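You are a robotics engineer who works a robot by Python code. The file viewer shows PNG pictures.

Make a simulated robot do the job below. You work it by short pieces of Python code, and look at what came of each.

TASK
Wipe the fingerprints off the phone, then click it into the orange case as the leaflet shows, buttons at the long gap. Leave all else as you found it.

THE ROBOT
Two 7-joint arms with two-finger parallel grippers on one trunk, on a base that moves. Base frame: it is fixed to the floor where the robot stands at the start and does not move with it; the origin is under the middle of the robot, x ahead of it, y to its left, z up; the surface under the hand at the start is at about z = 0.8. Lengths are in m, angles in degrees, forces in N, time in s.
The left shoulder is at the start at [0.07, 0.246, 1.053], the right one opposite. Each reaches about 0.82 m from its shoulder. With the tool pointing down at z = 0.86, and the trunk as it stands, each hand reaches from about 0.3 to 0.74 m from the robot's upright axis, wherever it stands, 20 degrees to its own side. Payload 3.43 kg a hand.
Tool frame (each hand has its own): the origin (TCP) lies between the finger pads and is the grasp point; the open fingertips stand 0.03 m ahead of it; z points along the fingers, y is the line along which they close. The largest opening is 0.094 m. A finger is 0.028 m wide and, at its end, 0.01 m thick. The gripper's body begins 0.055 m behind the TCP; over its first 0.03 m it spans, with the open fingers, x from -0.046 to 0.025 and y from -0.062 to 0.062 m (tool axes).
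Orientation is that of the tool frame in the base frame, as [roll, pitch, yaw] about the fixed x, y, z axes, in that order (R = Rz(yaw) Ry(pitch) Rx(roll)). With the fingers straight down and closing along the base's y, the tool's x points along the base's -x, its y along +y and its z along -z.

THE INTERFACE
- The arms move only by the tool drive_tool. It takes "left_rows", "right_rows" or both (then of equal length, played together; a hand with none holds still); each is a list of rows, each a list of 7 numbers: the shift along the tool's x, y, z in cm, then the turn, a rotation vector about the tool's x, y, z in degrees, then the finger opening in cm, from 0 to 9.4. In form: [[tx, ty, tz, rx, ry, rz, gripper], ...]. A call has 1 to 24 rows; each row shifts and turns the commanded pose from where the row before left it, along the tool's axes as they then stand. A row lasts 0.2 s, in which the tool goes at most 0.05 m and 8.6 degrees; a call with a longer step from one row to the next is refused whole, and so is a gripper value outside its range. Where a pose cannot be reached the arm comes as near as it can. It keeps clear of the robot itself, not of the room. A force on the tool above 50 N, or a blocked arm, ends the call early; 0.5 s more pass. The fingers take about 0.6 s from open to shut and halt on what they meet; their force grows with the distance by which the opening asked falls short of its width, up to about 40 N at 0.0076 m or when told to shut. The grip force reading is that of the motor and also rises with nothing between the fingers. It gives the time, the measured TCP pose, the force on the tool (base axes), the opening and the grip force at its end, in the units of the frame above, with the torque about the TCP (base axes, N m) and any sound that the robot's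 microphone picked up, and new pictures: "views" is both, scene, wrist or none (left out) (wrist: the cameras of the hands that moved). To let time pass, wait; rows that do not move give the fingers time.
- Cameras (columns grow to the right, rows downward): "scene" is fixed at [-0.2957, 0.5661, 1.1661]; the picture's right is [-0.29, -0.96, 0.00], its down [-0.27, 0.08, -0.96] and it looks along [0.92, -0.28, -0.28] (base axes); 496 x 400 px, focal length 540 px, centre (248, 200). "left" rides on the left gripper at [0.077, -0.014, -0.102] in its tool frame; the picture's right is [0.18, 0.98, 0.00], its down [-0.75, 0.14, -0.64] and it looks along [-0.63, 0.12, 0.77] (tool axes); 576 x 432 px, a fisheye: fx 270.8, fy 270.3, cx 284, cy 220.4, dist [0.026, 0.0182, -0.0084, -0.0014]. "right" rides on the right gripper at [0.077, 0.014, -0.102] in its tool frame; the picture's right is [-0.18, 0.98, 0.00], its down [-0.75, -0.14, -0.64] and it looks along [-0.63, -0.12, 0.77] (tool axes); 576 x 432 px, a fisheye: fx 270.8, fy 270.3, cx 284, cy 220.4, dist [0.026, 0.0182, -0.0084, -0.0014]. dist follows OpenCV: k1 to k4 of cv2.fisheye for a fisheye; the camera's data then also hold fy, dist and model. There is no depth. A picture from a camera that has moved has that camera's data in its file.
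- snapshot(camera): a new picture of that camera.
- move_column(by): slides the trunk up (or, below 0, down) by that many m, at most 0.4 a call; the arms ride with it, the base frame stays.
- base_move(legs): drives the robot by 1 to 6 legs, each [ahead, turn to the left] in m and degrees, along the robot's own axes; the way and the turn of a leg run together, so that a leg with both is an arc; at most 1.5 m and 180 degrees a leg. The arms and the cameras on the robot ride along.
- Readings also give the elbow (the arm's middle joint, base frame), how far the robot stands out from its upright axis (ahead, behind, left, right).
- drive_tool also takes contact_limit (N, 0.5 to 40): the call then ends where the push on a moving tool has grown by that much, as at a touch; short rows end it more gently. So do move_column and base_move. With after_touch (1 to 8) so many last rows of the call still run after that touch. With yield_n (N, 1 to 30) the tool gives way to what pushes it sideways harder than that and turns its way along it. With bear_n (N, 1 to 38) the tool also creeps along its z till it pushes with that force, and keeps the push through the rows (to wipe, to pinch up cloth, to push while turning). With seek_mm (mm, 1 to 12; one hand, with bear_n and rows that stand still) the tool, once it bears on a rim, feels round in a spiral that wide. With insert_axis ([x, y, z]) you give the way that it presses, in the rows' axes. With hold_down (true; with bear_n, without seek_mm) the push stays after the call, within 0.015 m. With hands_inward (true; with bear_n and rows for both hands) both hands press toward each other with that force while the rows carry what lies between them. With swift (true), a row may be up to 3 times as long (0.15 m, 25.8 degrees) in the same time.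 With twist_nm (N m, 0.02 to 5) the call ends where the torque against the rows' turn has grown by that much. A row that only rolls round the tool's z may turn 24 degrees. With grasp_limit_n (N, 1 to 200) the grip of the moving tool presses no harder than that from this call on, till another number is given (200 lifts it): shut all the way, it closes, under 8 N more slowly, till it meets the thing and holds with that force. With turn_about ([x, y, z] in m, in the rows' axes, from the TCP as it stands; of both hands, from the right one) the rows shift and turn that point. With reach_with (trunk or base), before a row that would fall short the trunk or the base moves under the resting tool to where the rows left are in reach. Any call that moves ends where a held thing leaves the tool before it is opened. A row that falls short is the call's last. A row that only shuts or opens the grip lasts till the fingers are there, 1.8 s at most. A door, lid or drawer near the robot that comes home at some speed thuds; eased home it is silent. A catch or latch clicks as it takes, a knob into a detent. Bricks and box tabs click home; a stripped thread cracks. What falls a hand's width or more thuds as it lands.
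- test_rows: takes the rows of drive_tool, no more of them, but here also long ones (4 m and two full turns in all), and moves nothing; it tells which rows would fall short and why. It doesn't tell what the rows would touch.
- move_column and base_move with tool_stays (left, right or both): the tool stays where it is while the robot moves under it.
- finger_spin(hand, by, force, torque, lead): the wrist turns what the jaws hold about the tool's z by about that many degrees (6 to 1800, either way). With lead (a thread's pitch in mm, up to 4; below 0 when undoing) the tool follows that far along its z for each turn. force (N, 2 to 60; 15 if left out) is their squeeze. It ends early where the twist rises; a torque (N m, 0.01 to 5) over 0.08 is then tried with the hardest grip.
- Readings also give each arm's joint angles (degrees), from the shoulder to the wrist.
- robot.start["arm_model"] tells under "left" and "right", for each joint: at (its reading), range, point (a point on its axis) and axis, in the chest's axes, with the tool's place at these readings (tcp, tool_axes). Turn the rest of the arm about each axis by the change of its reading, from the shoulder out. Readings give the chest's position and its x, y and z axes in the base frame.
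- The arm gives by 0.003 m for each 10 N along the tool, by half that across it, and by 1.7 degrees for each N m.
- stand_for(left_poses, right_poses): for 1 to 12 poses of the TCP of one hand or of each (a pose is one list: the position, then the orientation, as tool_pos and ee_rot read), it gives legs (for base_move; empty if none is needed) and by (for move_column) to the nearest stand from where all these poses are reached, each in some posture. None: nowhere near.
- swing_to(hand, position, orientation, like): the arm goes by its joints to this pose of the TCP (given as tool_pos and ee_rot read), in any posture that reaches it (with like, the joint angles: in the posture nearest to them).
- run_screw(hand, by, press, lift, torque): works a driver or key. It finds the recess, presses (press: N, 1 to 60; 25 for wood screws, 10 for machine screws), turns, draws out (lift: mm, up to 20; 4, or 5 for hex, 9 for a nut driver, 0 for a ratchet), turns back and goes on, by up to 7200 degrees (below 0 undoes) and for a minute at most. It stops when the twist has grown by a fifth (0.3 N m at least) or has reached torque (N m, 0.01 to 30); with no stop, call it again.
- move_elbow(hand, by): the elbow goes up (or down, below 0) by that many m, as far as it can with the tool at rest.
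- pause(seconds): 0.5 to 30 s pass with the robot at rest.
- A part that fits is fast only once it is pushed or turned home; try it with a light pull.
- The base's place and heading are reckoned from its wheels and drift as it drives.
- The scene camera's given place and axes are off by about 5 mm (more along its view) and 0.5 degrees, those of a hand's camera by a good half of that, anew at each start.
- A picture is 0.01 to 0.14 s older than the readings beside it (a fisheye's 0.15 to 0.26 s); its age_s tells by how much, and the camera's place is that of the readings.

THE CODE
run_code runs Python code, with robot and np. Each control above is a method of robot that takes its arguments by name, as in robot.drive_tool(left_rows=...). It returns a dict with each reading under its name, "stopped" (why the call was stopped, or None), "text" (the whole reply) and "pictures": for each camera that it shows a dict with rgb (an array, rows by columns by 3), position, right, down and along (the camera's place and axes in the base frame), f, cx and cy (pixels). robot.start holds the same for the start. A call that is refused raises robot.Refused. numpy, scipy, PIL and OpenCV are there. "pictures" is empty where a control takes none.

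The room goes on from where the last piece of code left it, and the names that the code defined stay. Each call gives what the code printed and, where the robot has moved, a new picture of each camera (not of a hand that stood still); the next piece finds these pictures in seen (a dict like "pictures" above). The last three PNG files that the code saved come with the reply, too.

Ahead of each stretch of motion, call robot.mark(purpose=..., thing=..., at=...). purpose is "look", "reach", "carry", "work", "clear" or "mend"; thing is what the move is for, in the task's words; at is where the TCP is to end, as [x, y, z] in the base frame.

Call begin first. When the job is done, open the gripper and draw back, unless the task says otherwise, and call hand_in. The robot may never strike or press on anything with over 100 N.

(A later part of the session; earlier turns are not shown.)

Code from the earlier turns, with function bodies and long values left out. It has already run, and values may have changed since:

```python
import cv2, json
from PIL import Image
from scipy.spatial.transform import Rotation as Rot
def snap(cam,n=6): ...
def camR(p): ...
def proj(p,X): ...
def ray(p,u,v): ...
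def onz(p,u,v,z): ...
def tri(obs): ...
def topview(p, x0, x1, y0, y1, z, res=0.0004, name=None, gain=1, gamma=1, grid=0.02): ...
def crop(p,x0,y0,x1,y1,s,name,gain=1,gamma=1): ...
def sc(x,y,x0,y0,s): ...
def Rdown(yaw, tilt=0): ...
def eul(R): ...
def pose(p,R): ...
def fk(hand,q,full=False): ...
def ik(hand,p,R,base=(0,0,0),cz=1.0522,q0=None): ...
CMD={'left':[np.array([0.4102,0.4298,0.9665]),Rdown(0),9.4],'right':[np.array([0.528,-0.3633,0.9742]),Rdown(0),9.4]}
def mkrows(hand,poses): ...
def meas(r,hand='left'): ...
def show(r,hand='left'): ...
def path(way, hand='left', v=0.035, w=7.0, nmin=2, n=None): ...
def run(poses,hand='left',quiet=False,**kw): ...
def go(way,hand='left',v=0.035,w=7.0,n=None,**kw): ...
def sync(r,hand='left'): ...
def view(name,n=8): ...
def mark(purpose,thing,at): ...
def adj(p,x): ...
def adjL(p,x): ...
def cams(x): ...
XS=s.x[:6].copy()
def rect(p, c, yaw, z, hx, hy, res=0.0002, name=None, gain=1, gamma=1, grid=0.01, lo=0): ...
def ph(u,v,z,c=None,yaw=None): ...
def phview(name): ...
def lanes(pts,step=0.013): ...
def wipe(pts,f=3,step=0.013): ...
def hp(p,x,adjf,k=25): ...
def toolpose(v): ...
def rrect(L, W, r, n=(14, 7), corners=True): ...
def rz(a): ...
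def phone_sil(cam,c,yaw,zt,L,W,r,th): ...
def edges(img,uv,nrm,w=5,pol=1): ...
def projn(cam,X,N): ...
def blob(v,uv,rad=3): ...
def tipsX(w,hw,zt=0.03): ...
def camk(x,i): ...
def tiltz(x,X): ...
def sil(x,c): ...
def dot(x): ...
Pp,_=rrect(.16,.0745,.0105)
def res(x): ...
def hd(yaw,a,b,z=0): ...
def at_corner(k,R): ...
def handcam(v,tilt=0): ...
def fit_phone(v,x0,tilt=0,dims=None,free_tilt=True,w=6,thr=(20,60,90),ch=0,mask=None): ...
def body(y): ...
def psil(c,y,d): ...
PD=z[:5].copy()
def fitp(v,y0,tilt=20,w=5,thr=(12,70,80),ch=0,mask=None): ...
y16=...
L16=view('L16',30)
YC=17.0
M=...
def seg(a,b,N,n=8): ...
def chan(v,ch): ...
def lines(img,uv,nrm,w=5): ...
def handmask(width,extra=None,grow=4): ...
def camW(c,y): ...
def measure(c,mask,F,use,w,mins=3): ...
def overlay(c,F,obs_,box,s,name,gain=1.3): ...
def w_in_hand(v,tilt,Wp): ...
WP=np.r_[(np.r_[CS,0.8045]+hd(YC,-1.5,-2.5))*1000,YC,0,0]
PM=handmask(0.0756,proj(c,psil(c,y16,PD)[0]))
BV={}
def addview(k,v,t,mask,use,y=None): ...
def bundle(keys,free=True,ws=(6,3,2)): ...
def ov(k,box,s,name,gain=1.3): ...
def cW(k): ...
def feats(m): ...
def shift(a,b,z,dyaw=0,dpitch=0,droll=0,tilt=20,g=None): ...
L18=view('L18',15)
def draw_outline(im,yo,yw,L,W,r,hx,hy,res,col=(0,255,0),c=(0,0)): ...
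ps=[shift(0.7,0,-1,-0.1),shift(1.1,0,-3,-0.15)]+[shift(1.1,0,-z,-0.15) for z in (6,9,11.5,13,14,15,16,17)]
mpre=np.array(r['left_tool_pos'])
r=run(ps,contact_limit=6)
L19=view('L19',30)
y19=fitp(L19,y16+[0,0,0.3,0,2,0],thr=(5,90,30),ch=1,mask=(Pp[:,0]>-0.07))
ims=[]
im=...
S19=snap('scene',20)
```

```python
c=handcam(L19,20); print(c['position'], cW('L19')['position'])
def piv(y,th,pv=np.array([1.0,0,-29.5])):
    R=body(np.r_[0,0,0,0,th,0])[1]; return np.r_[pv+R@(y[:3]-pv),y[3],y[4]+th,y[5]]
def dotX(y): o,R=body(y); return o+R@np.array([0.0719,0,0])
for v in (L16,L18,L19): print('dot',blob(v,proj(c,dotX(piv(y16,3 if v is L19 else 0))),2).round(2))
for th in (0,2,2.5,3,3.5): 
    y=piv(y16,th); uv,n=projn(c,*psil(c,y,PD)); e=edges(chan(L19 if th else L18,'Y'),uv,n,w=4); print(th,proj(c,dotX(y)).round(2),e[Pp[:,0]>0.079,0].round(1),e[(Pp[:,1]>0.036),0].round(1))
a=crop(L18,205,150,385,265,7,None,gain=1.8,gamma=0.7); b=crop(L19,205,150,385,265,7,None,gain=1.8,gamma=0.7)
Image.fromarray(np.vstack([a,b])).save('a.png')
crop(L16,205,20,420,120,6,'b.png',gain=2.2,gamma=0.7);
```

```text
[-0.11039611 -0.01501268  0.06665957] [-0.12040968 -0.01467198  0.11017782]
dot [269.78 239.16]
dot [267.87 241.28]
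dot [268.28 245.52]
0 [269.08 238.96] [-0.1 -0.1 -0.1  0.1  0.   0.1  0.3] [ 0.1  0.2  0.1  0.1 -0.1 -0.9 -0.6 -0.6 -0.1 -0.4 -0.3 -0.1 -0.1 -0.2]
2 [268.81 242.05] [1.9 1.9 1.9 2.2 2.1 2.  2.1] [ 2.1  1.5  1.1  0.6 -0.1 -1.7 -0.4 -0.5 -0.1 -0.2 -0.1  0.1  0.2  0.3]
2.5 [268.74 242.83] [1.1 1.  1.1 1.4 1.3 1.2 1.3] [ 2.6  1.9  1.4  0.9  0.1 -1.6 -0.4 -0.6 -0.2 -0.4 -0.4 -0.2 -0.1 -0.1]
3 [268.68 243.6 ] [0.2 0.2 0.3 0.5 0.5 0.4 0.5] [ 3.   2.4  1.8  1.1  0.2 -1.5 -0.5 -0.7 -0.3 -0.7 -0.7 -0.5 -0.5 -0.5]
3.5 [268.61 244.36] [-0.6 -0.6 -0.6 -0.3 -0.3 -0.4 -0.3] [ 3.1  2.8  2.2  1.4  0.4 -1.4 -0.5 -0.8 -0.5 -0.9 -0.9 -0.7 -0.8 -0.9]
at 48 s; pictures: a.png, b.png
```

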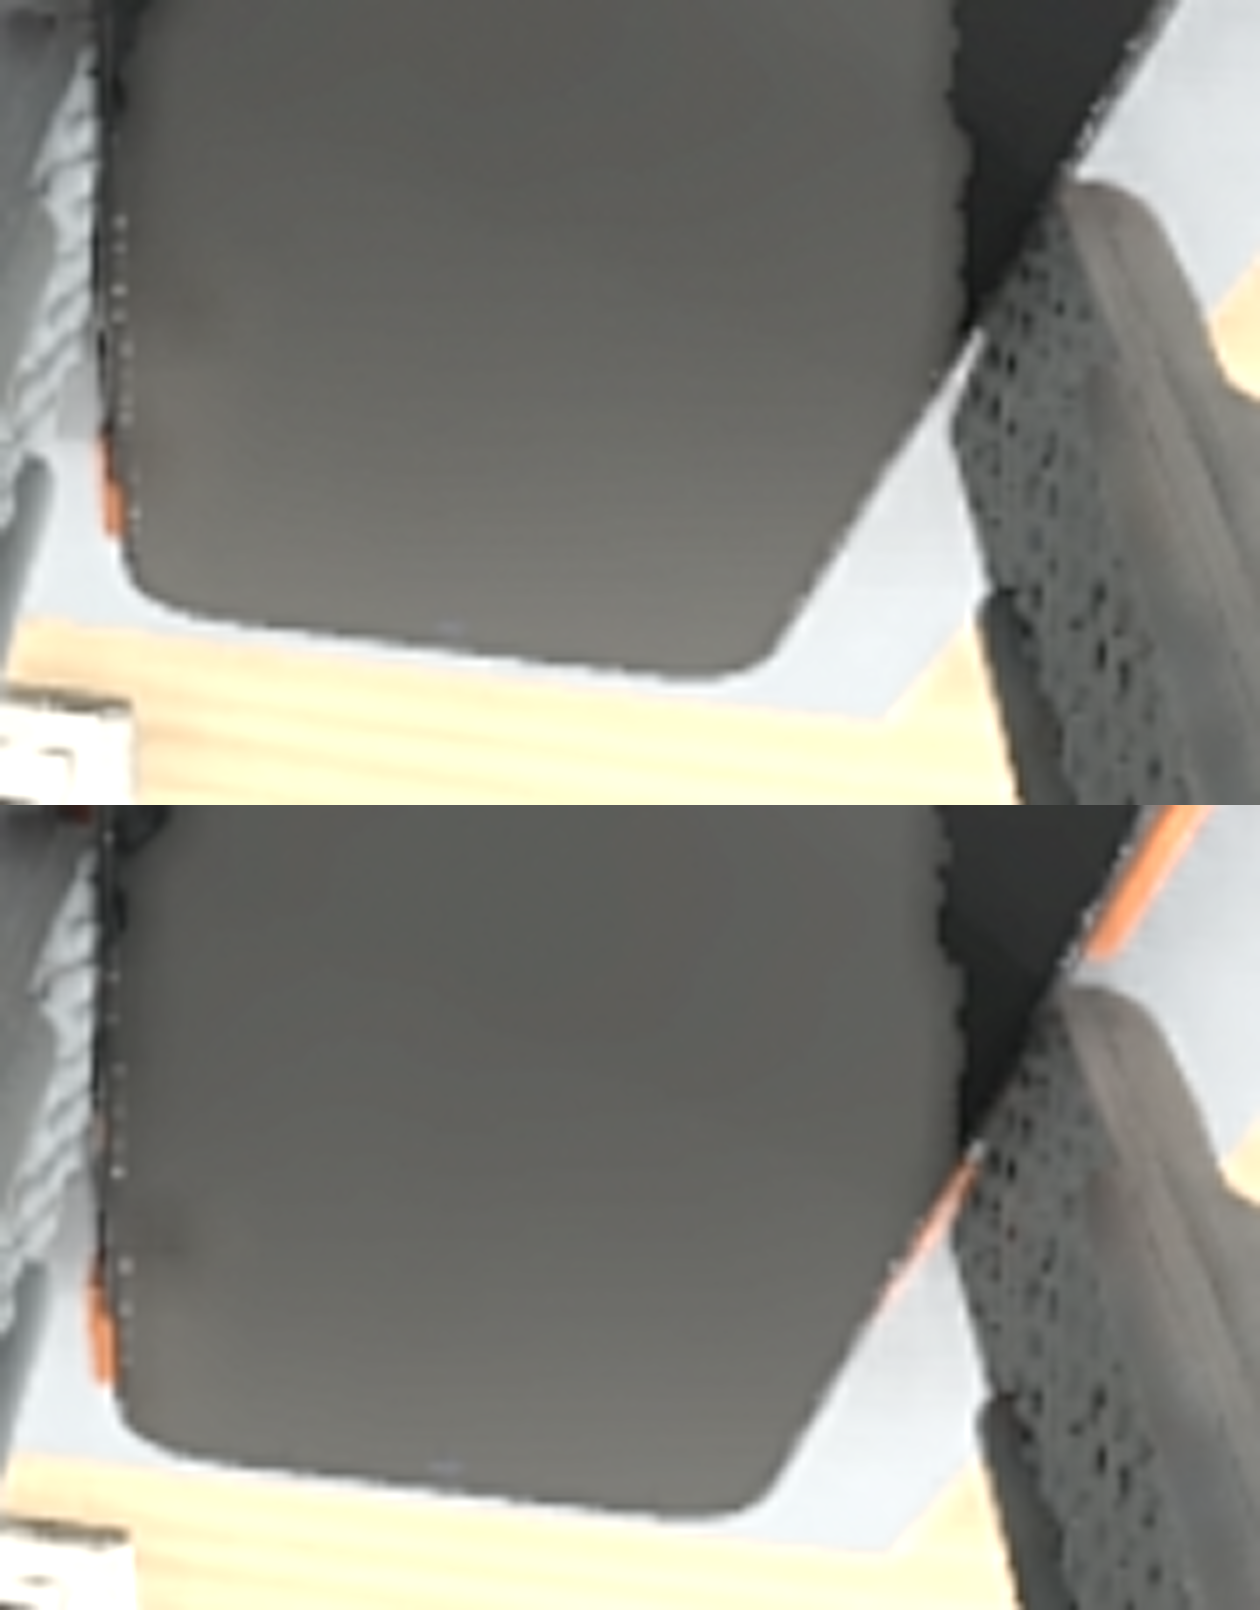

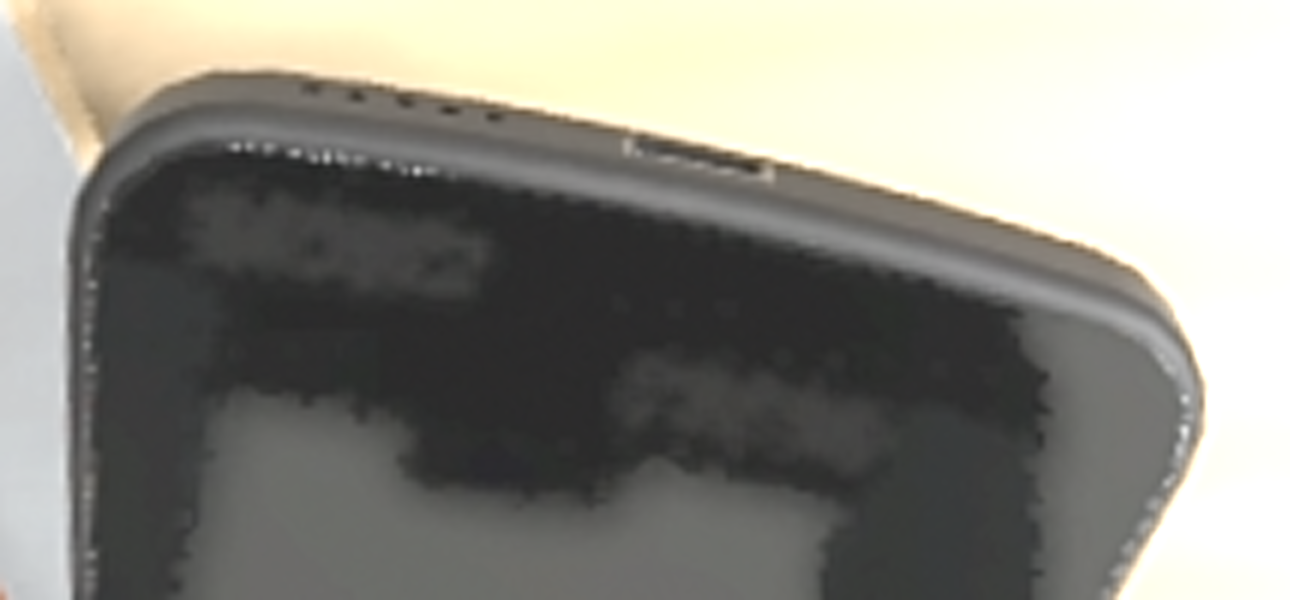

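```python
print(robot.snapshot(camera='scene')['text'])
r2=robot.pause(seconds=0.5); show(r2)
```

```text
taken
t 48.7 stopped None pos [0.4988 0.2437 0.8522] d(mm) [ 0.2  1.8 10.2] rot [179.9, 20.3, -163.2] drot [ 0.18 -0.26 -0.02]
  F [-0.6, -0.4, 1.5] T [0.13, -0.16, -0.02] w 0.0756 gf 23.7 q [152.1, -15.5, -3.2, 119.7, 32.7, -17.4, 1.9] chest [-0.0001, 0.0002, 1.0525]
  >> left_mean force: [-0.21, -0.48, 0.14]
  >> right_mean force: [0.28, 0.57, 0.01]
at 49 s; pictures: scene
```

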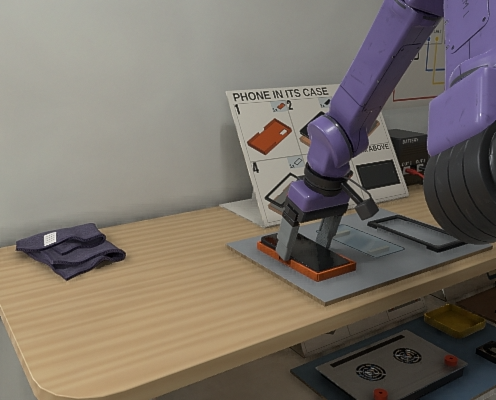

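```python
def toW(y,yw):
    o,R=body(y); ow,Rw_=body(yw); e=Rot.from_matrix(Rw_.T@R).as_euler('ZYX',degrees=True); return np.r_[Rw_.T@(o-ow)*1000,e[0],-e[1],e[2]]
yW=toW(piv(y16,3.2),BV['L19']['y']); print(yW.round(2), toW(y16,BV['L18']['y']).round(2))
cs=camW(adj(S19,XS),BV['S']['y'])
box=(250,220,365,290); s_=12
im=np.ascontiguousarray(crop(cs,*box,s_,None,gain=1.5,gamma=0.8))
P,_=rrect(*PD[:3],n=(40,20)); o,R=body(yW)
def dots(im,c,X,box,s_,col):
    for a in proj(c,X): cv2.circle(im,tuple(int(t) for t in np.round((a-box[:2]+0.5)*s_)),2,col,-1)
dots(im,cs,np.c_[P,np.zeros(len(P))]/1000@R.T+o,box,s_,(0,255,0)); dots(im,cs,np.c_[P,np.full(len(P),-8)][P[:,1]>30]/1000@R.T+o,box,s_,(0,255,255))
P2,_=rrect(M['Lo'],M['Wo'],0.1,n=(40,20)); dots(im,cs,np.c_[P2,np.full(len(P2),M['H'])]/1000,box,s_,(0,0,255))
Image.fromarray(im).save('a.png')
cl_=cW('L19'); box=(195,0,440,260); s_=5
im=np.ascontiguousarray(crop(cl_,*box,s_,None,gain=1.8,gamma=0.7))
dots(im,cl_,np.c_[P,np.full(len(P),-1.4)]/1000@R.T+o,box,s_,(0,255,0)); dots(im,cl_,np.c_[P2,np.full(len(P2),M['H'])]/1000,box,s_,(0,0,255))
Image.fromarray(im).save('b.png')
```

```text
[-0.38  0.23 18.89  0.12  3.65 -0.04] [-1.26 -0.17 25.33  0.18 -0.04 -0.12]
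at 49 s; pictures: a.png, b.png
```

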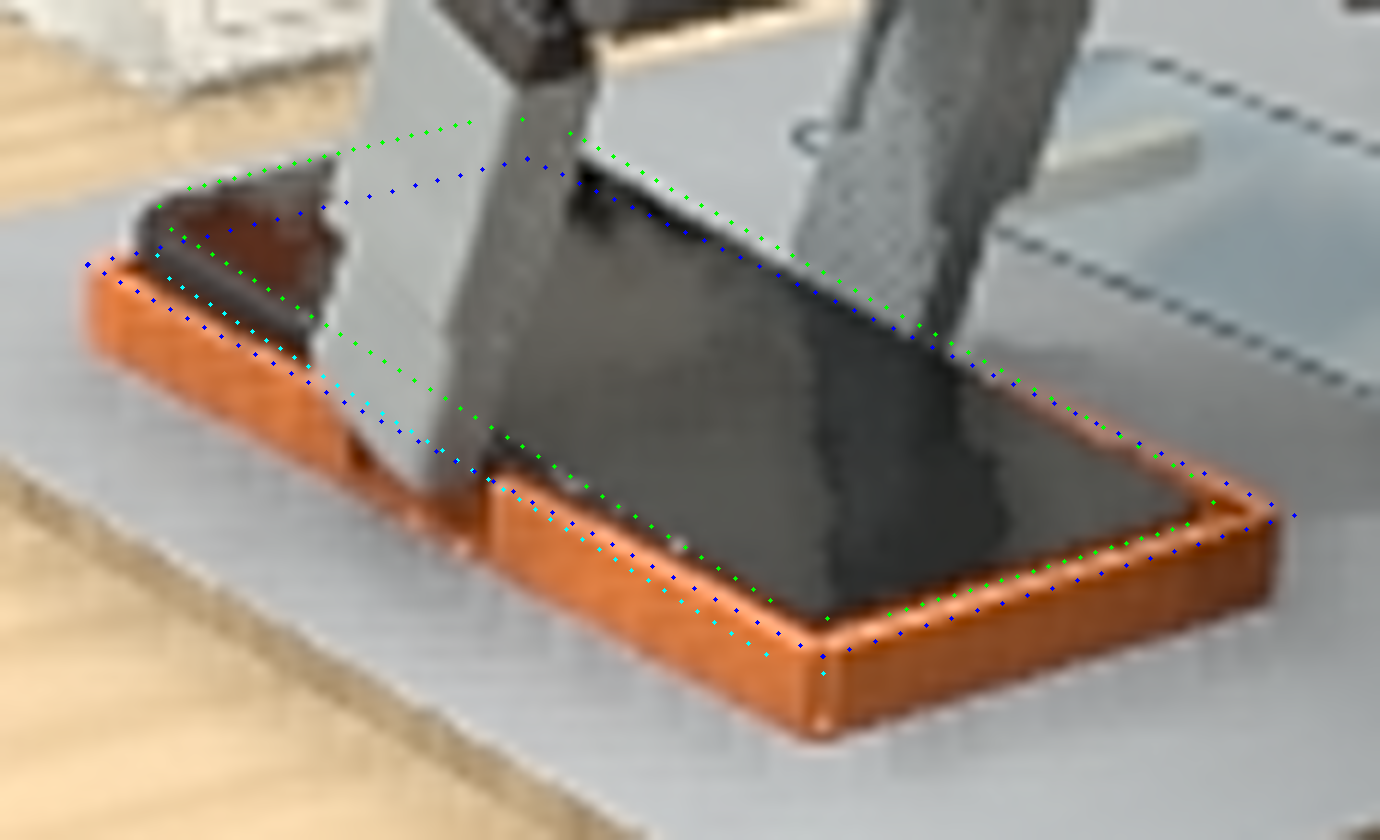

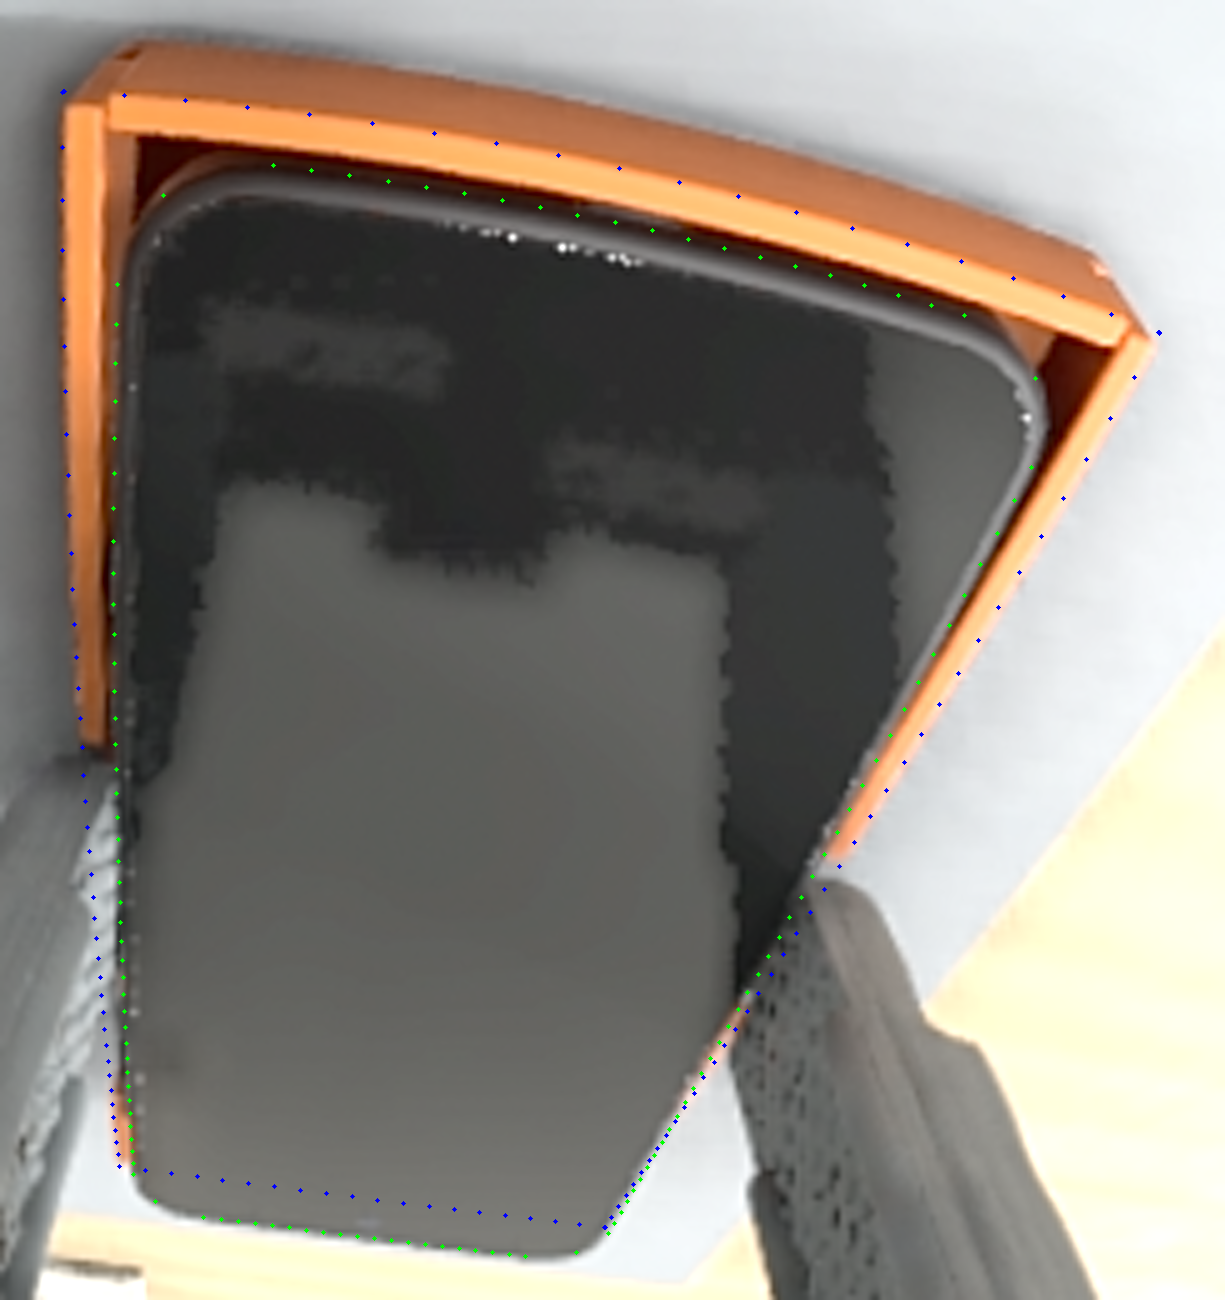

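```python
CMD['left'][0]=CMD['left'][0]+[0,0,0.0115]
ps=[shift(-0.5,-0.1,1.2),shift(-1.8,-0.4,1.2)]
mark('mend','phone',ps[-1][0])
r=run(ps)
def loc(name,prev,tilt=20,mask=None,use=('glass','matF','matL','matR'),n=15,ws=(6,3,2)):
    v=view(name,n); yy=w_in_hand(v,tilt,WP)+BV[prev]['y']-BV[prev]['y0']
    addview(name,v,tilt,PM if mask is None else mask,list(use),y=yy); bundle([name],free=False,ws=ws); return v
L20=loc('L20','L19')
print(toW(piv(y16,3.2),BV['L20']['y']).round(2))
c=handcam(L20,20); uv,n=projn(c,*psil(c,piv(y16,3.2),PD)); print(edges(chan(L20,'Y'),uv,n,w=4)[Pp[:,0]>0.079,0].round(1))
ims=[rect(cW(k),[0,0],0,M['H']/1000,0.1,0.055,res=0.00015,gain=1.8,gamma=0.7) for k in('L19','L20')]
Image.fromarray(np.hstack(ims)).save('a.png')
```

```text
t 49.5 stopped None pos [0.4973 0.2413 0.8523] d(mm) [ 0.3  0.3 -2.4] rot [-179.9, 19.8, -163.2] drot [-0.15  0.16 -0.08]
  F [0.5, 0.1, -1.6] T [0.03, 0.02, 0.01] w 0.0756 gf 23.3 q [152.5, -15.5, -3.0, 120.0, 32.8, -18.0, 2.2] chest [0.0003, 0.0006, 1.0524]
  >> left joints allow a turn about the tool's z of: [270.0, -10.0]
L20 [  9.84  -0.37 -45.2    0.23   0.19  -0.04] dev [0.55 1.67 1.95 0.06 0.09 0.  ] {'glass': (33, -0.01, 0.07), 'matF': (15, 0.02, 0.06), 'matL': (12, 0.0, 0.04), 'matR': (2, 0.15, 0.05)}
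[-1.11  0.37 19.34  0.05  2.88 -0.12]
[-0.1 -0.1  0.   0.2  0.1  0.   0.2]
at 49 s; pictures: scene, a.png
```

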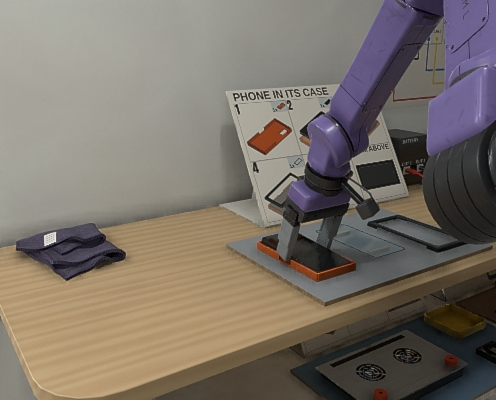

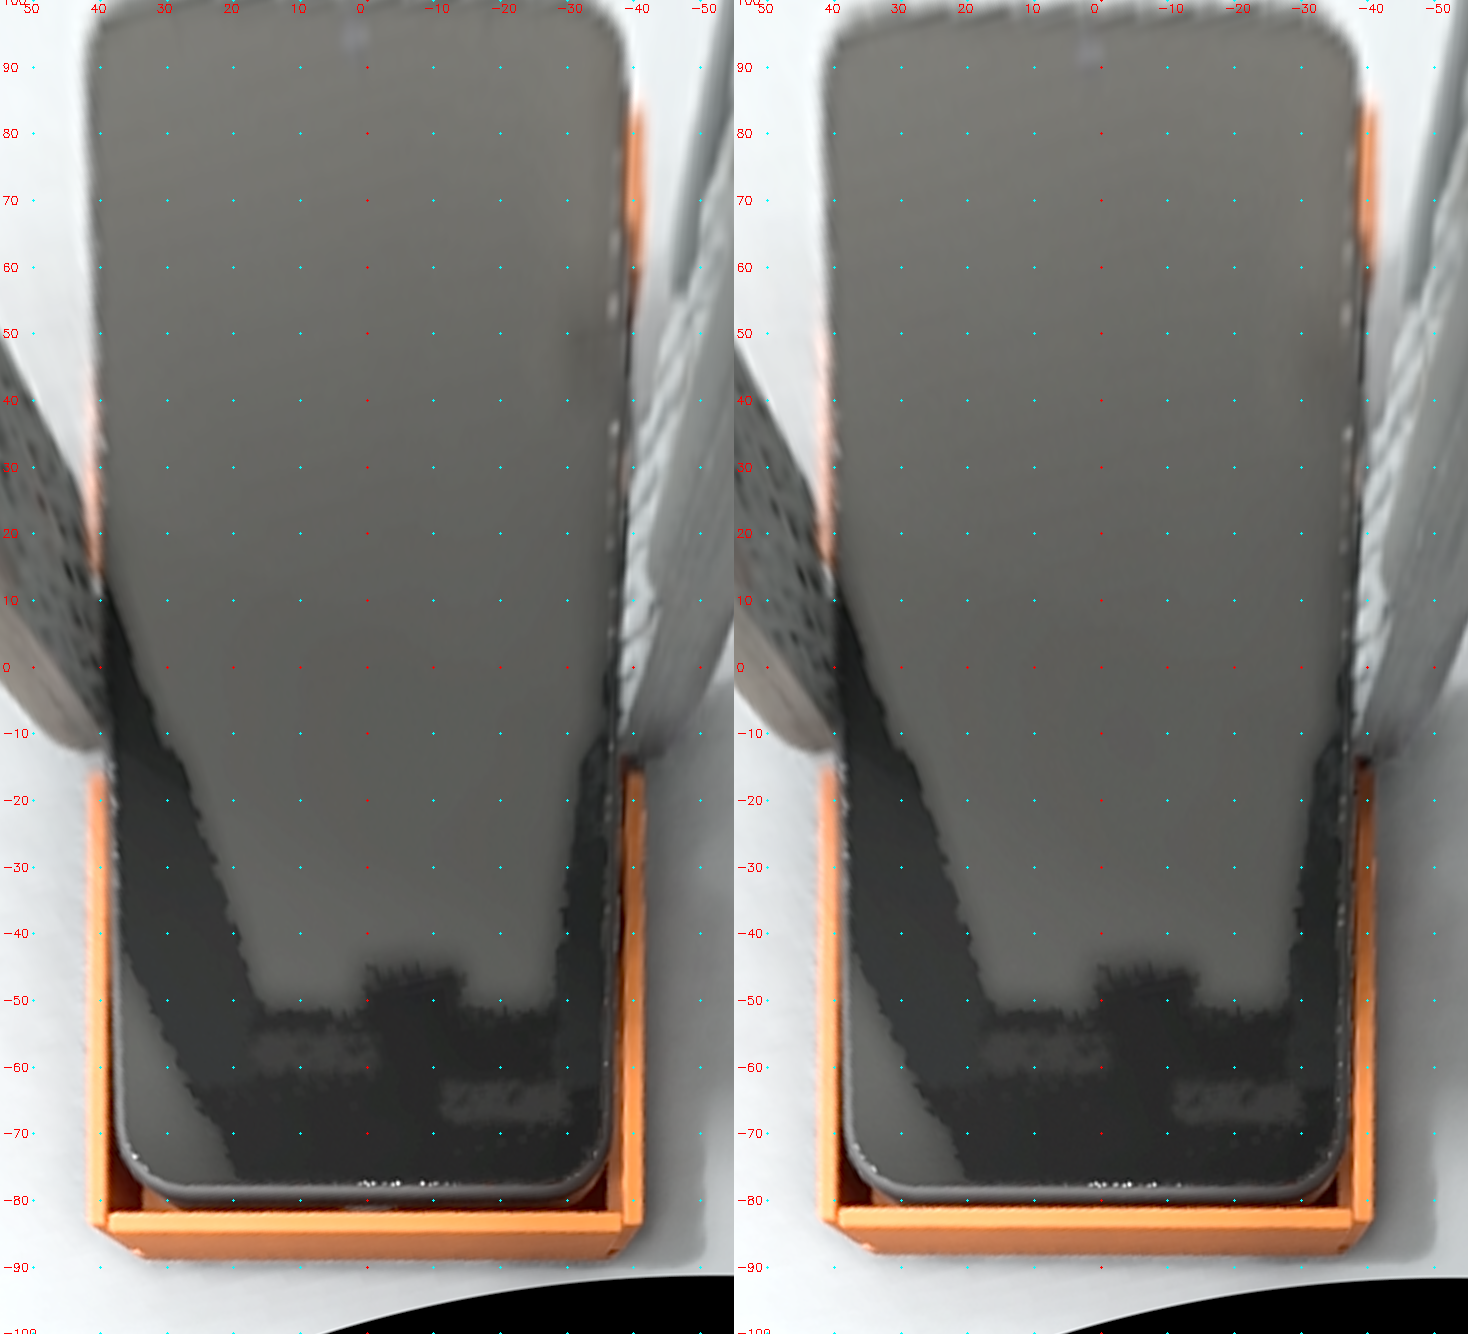

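```python
def about(pv,a,b,z,dyaw=0,dpitch=0,droll=0,tilt=20,g=None):
    R=Rot.from_euler('ZYX',[dyaw,-dpitch,droll],degrees=True).as_matrix(); pv=np.array(pv,float); d=pv-R@pv+[a,b,z]
    return shift(*d,dyaw,dpitch,droll,tilt,g)
pv=[-70,0,-39]
ps=[about(pv,-0.3,-0.6,0,0,-0.4),about(pv,-0.3,-0.7,0,0,-1.2),about(pv,-0.3,-0.7,0,0,-2.0),about(pv,-0.3,-0.7,-0.3,0,-2.9)]+[about(pv,-0.3,-0.7,-z,0,-2.9) for z in (1.5,2.5,3.5,4.5,5.5)]
mark('carry','phone',ps[-3][0])
r=run(ps,contact_limit=6)
L21=loc('L21','L20')
print(toW(piv(y16,3.2),BV['L21']['y']).round(2))
uv,n=projn(c,*psil(c,piv(y16,3.2),PD)); print(edges(chan(L21,'Y'),uv,n,w=4)[Pp[:,0]>0.079,0].round(1))
rect(cW('L21'),[0,0],0,M['H']/1000,0.1,0.055,res=0.00015,gain=1.8,gamma=0.7,name='a.png')
S21=snap('scene'); crop(S21,240,215,380,295,9,'b.png',gain=1.5,gamma=0.8);
```

```text
t 51.5 stopped None pos [0.4974 0.2409 0.8453] d(mm) [-1.3  0.1 -0.3] rot [180.0, 16.9, -163.2] drot [-0.06  0.19 -0.05]
  F [0.4, 0.1, 3.3] T [0.0, 0.17, -0.06] w 0.0756 gf 23.2 q [150.4, -15.5, -3.9, 117.4, 33.1, -22.0, 3.7] chest [-0.0001, 0.0003, 1.0526]
  >> left joints allow a turn about the tool's z of: [270.0, -10.0]
L21 [ 10.98   0.91 -39.11   0.3    3.09  -0.13] dev [1.23 2.53 1.56 0.07 0.08 0.04] {'glass': (33, -0.01, 0.09), 'matF': (14, -0.01, 0.1), 'matL': (13, -0.0, 0.06), 'matR': (2, 0.04, 0.05)}
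[-1.6  -0.92 13.35 -0.02 -0.02 -0.03]
[2.8 3.  2.9 2.8 2.9 2.9 2.9]
at 52 s; pictures: scene, left, a.png, b.png
```

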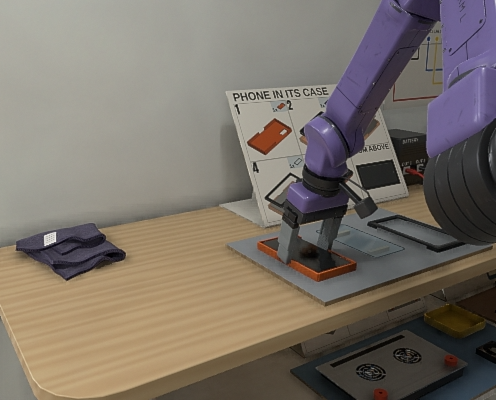

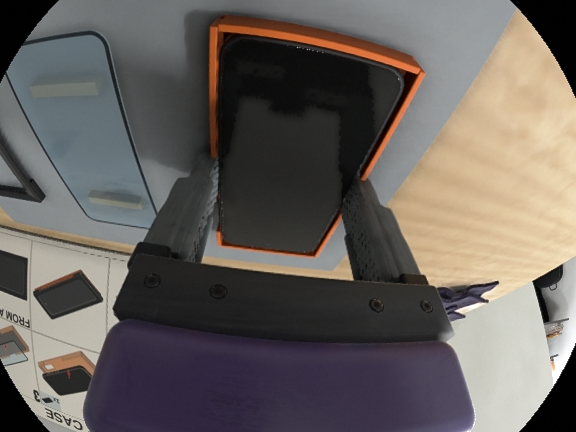

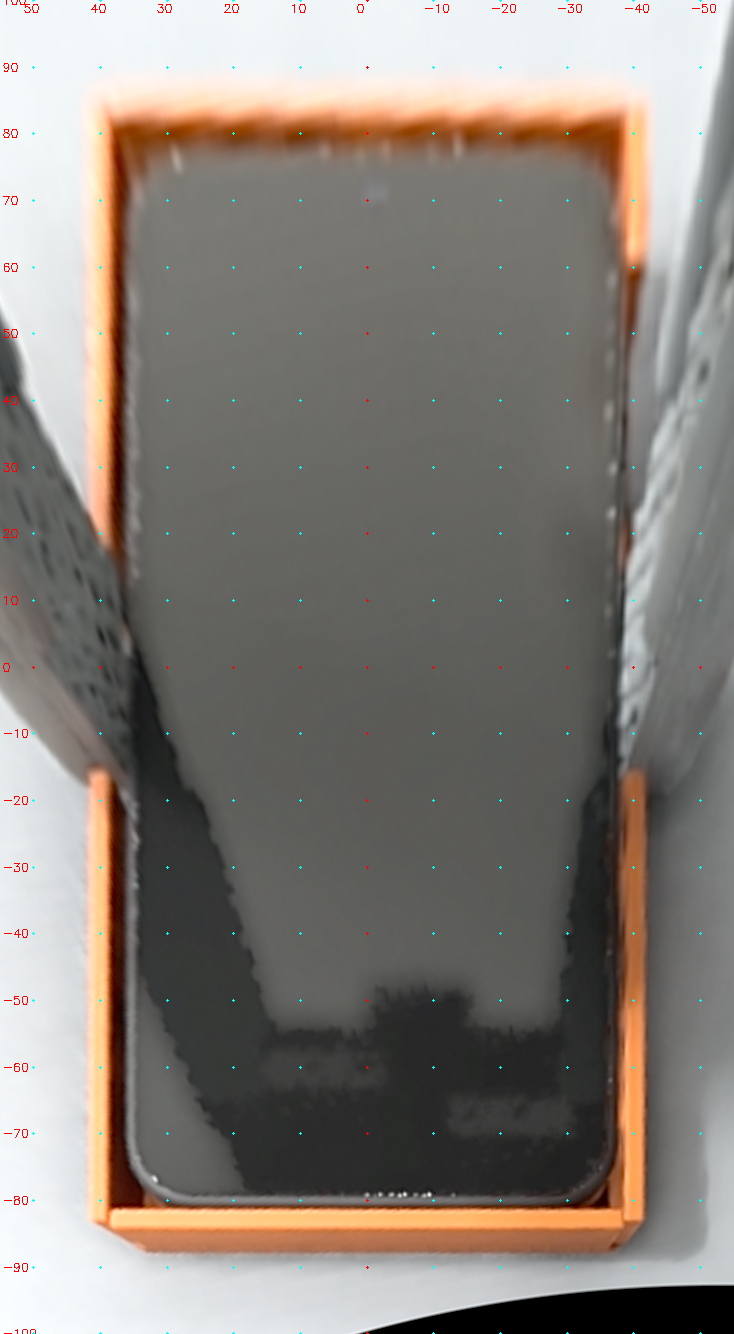

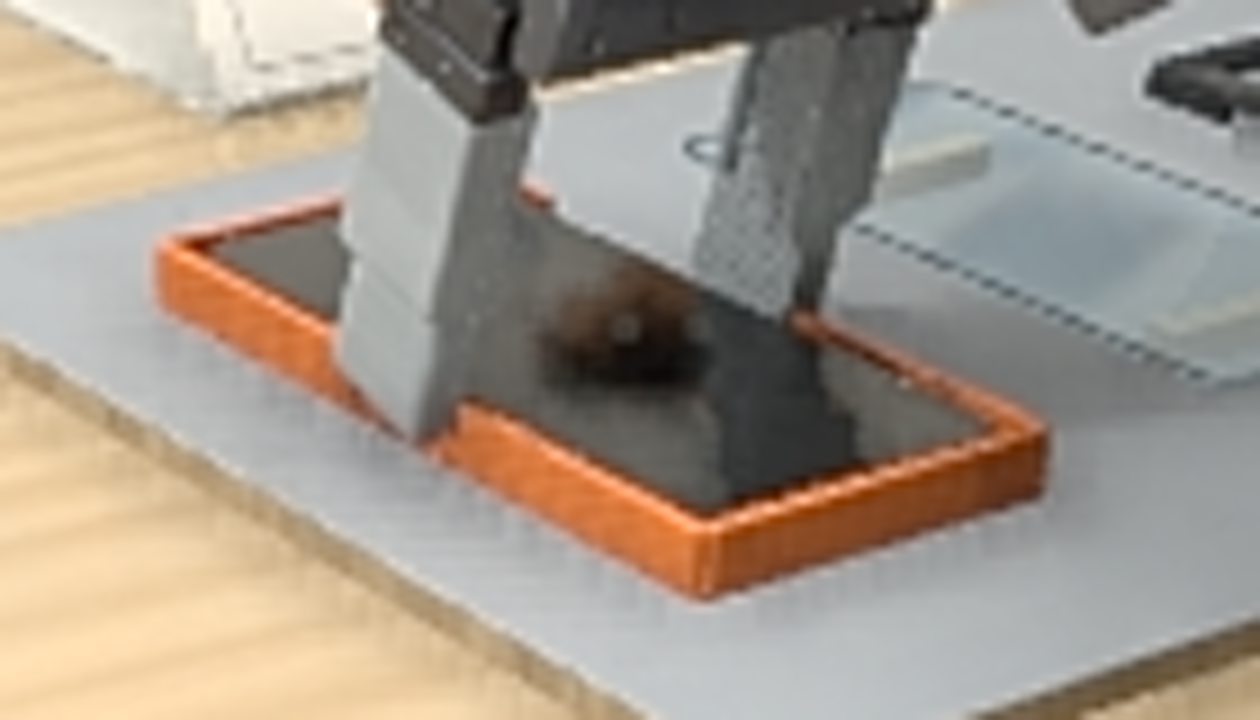

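```python
ps=[shift(0.1*k,0.05*k,-k,tilt=17.1) for k in (1,2,3,4,5)]
mark('work','phone',ps[1][0])
pre=[CMD['left'][0].copy(),CMD['left'][1].copy()]
r=run(ps,contact_limit=12)
L22=loc('L22','L21')
print(toW(piv(y16,3.2),BV['L22']['y']).round(2))
ims=[rect(cW(k),[0,0],0,M['H']/1000,0.1,0.055,res=0.00015,gain=1.8,gamma=0.7) for k in('L21','L22')]
Image.fromarray(np.hstack(ims)).save('a.png')
```

```text
t 53.3 stopped stopped in row 5 (left hand): the force on the tool changed by as much as was asked; the commanded pose now lies on the row's line, as far along as the tool got pos [0.4976 0.2409 0.8452] d(mm) [-1.5 -0.2  4.6] rot [179.9, 17.2, -163.2] drot [ 0.12 -0.07 -0.02]
  F [0.5, 1.7, 1.8] T [0.04, -0.06, 0.0] w 0.0756 gf 23.2 q [150.5, -15.4, -3.8, 117.6, 32.9, -21.5, 3.7] chest [0.0001, 0.0005, 1.0523]
  >> left joints allow a turn about the tool's z of: [270.0, -10.0]
  >> stopped in row 5 (left hand): the force on the tool changed by as much as was asked; the commanded pose now lies on the row's line, as far along as the tool got
L22 [ 10.4    0.95 -39.11   0.25   2.79  -0.07] dev [ 1.28  2.11  0.21  0.09  0.06 -0.03] {'glass': (32, -0.01, 0.09), 'matF': (14, -0.0, 0.07), 'matL': (13, -0.01, 0.05), 'matR': (2, 0.12, 0.05)}
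[-1.09 -0.96 13.31  0.03  0.28 -0.09]
at 53 s; pictures: scene, a.png
```

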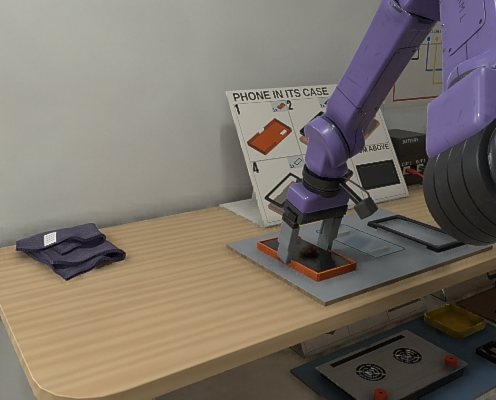

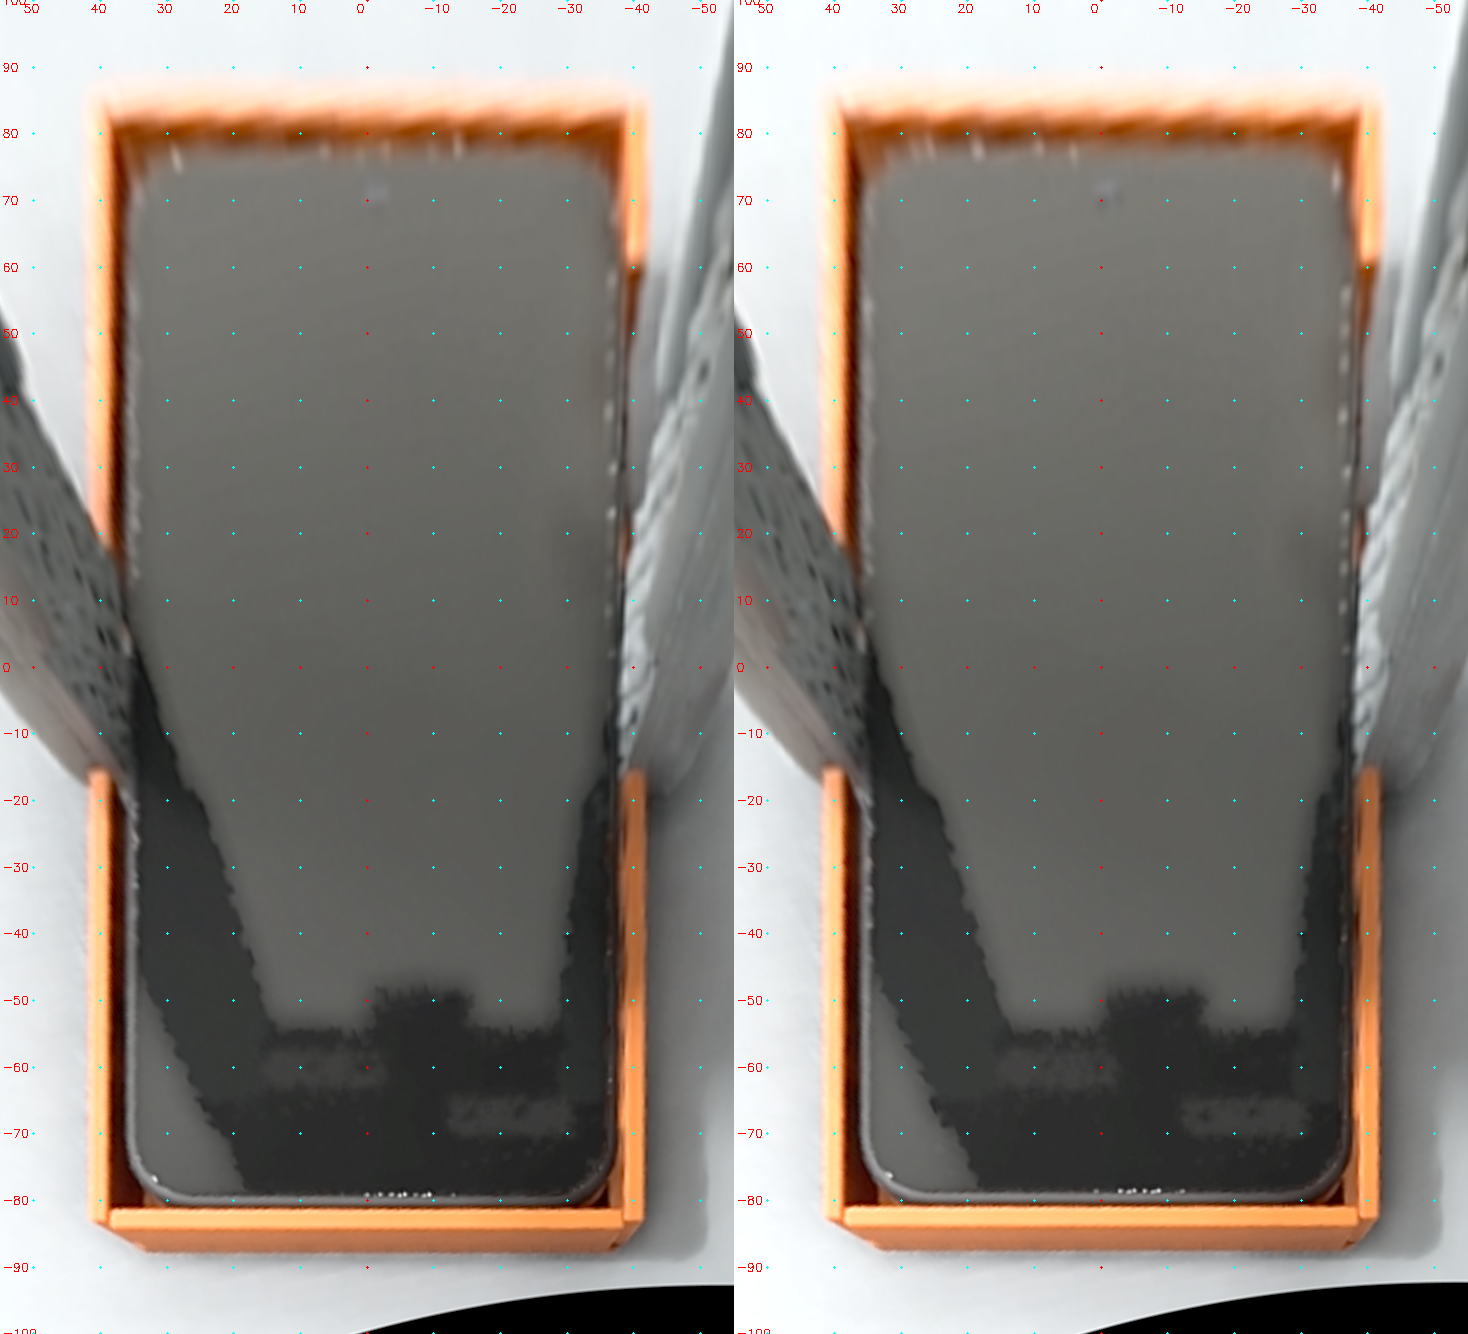

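```python
CMD['left'][0]=pre[0]+hd(YC,0.1,0,0.2)
def Wcmd(k,tilt):
    p,R,_=CMD['left']; Rh=R@Rdown(0,tilt).T; o,Rw_=body(BV[k]['y']); return p+Rh@o,Rh@Rw_
oW,RW=Wcmd('L22',20); print(oW,eul(RW))
YC=17.1
def Wp(a,b,z): return oW+hd(YC,a,b,z)
p,R,g=CMD['left']
mark('clear','phone',p+[0,0,0.022])
r=run([(p,R,8.7),(p+[0,0,0.003],R,8.7),(p+[0,0,0.011],R,8.7),(p+[0,0,0.022],R,8.7)])
R0d=Rdown(YC)
tgt=Wp(-0.4,-125.2,58)
way=[(Wp(-4,-35,78),Rdown(YC,10),8.7),(Wp(-1,-108,76),Rdown(YC,1),8.7),(tgt,R0d,8.7)]
print(robot.test_rows(left_rows=mkrows('left',path(way,v=0.022)))['text'])
mark('reach','screen glass',Wp(-0.4,-125.2,37))
r=go(way,v=0.022)
HM=handmask(0.087)
L23=loc('L23','L22',tilt=0,mask=HM,use=('glass','matL','matR','matN','matF'),n=25,ws=(8,3,2))
ov('L23',(0,0,576,300),2.4,'a.png')
crop(L23,380,40,560,280,5,'b.png',gain=1.6,gamma=0.75)
crop(L23,10,20,200,280,4.6,'c.png',gain=1.8,gamma=0.7);
```

```text
[0.50660623 0.24413798 0.80622178] [-0.05805156  0.11332761 17.09633296]
t 54.6 stopped None pos [0.4961 0.2404 0.8649] d(mm) [-2.7 -0.4 -2.9] rot [179.9, 17.3, -163.2] drot [ 0.15 -0.16 -0.02]
  F [-0.6, 0.6, 0.6] T [-0.04, 0.01, -0.01] w 0.0876 gf 0.0 q [154.0, -16.1, -3.8, 118.3, 33.1, -24.9, 5.3] chest [-0.0001, 0.0004, 1.0525]
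  >> left joints allow a turn about the tool's z of: [270.0, -10.0]
every row is in reach
t 56.6 stopped None pos [0.5417 0.1245 0.8629] d(mm) [-1.3  0.1 -1.3] rot [180.0, 0.2, -162.9] drot [ 0.06 -0.19 -0.  ]
  F [0.1, 0.2, -0.3] T [0.03, 0.02, 0.01] w 0.0876 gf 0.2 q [139.7, -12.6, 8.3, 89.4, 20.6, -57.0, 43.4] chest [0.0004, 0.0004, 1.0526]
  >> left joints allow a turn about the tool's z of: [270.0, -20.0]
L23 [  0.73 124.09 -58.66  -0.15   0.02  -0.06] dev [-0.04  0.76 -1.7   0.06  0.07 -0.02] {'glass': (46, -0.01, 0.13), 'matL': (15, 0.01, 0.06), 'matR': (15, 0.08, 0.05), 'matN': (2, 0.19, 0.05)}
at 57 s; pictures: scene, left, a.png, b.png, c.png
```

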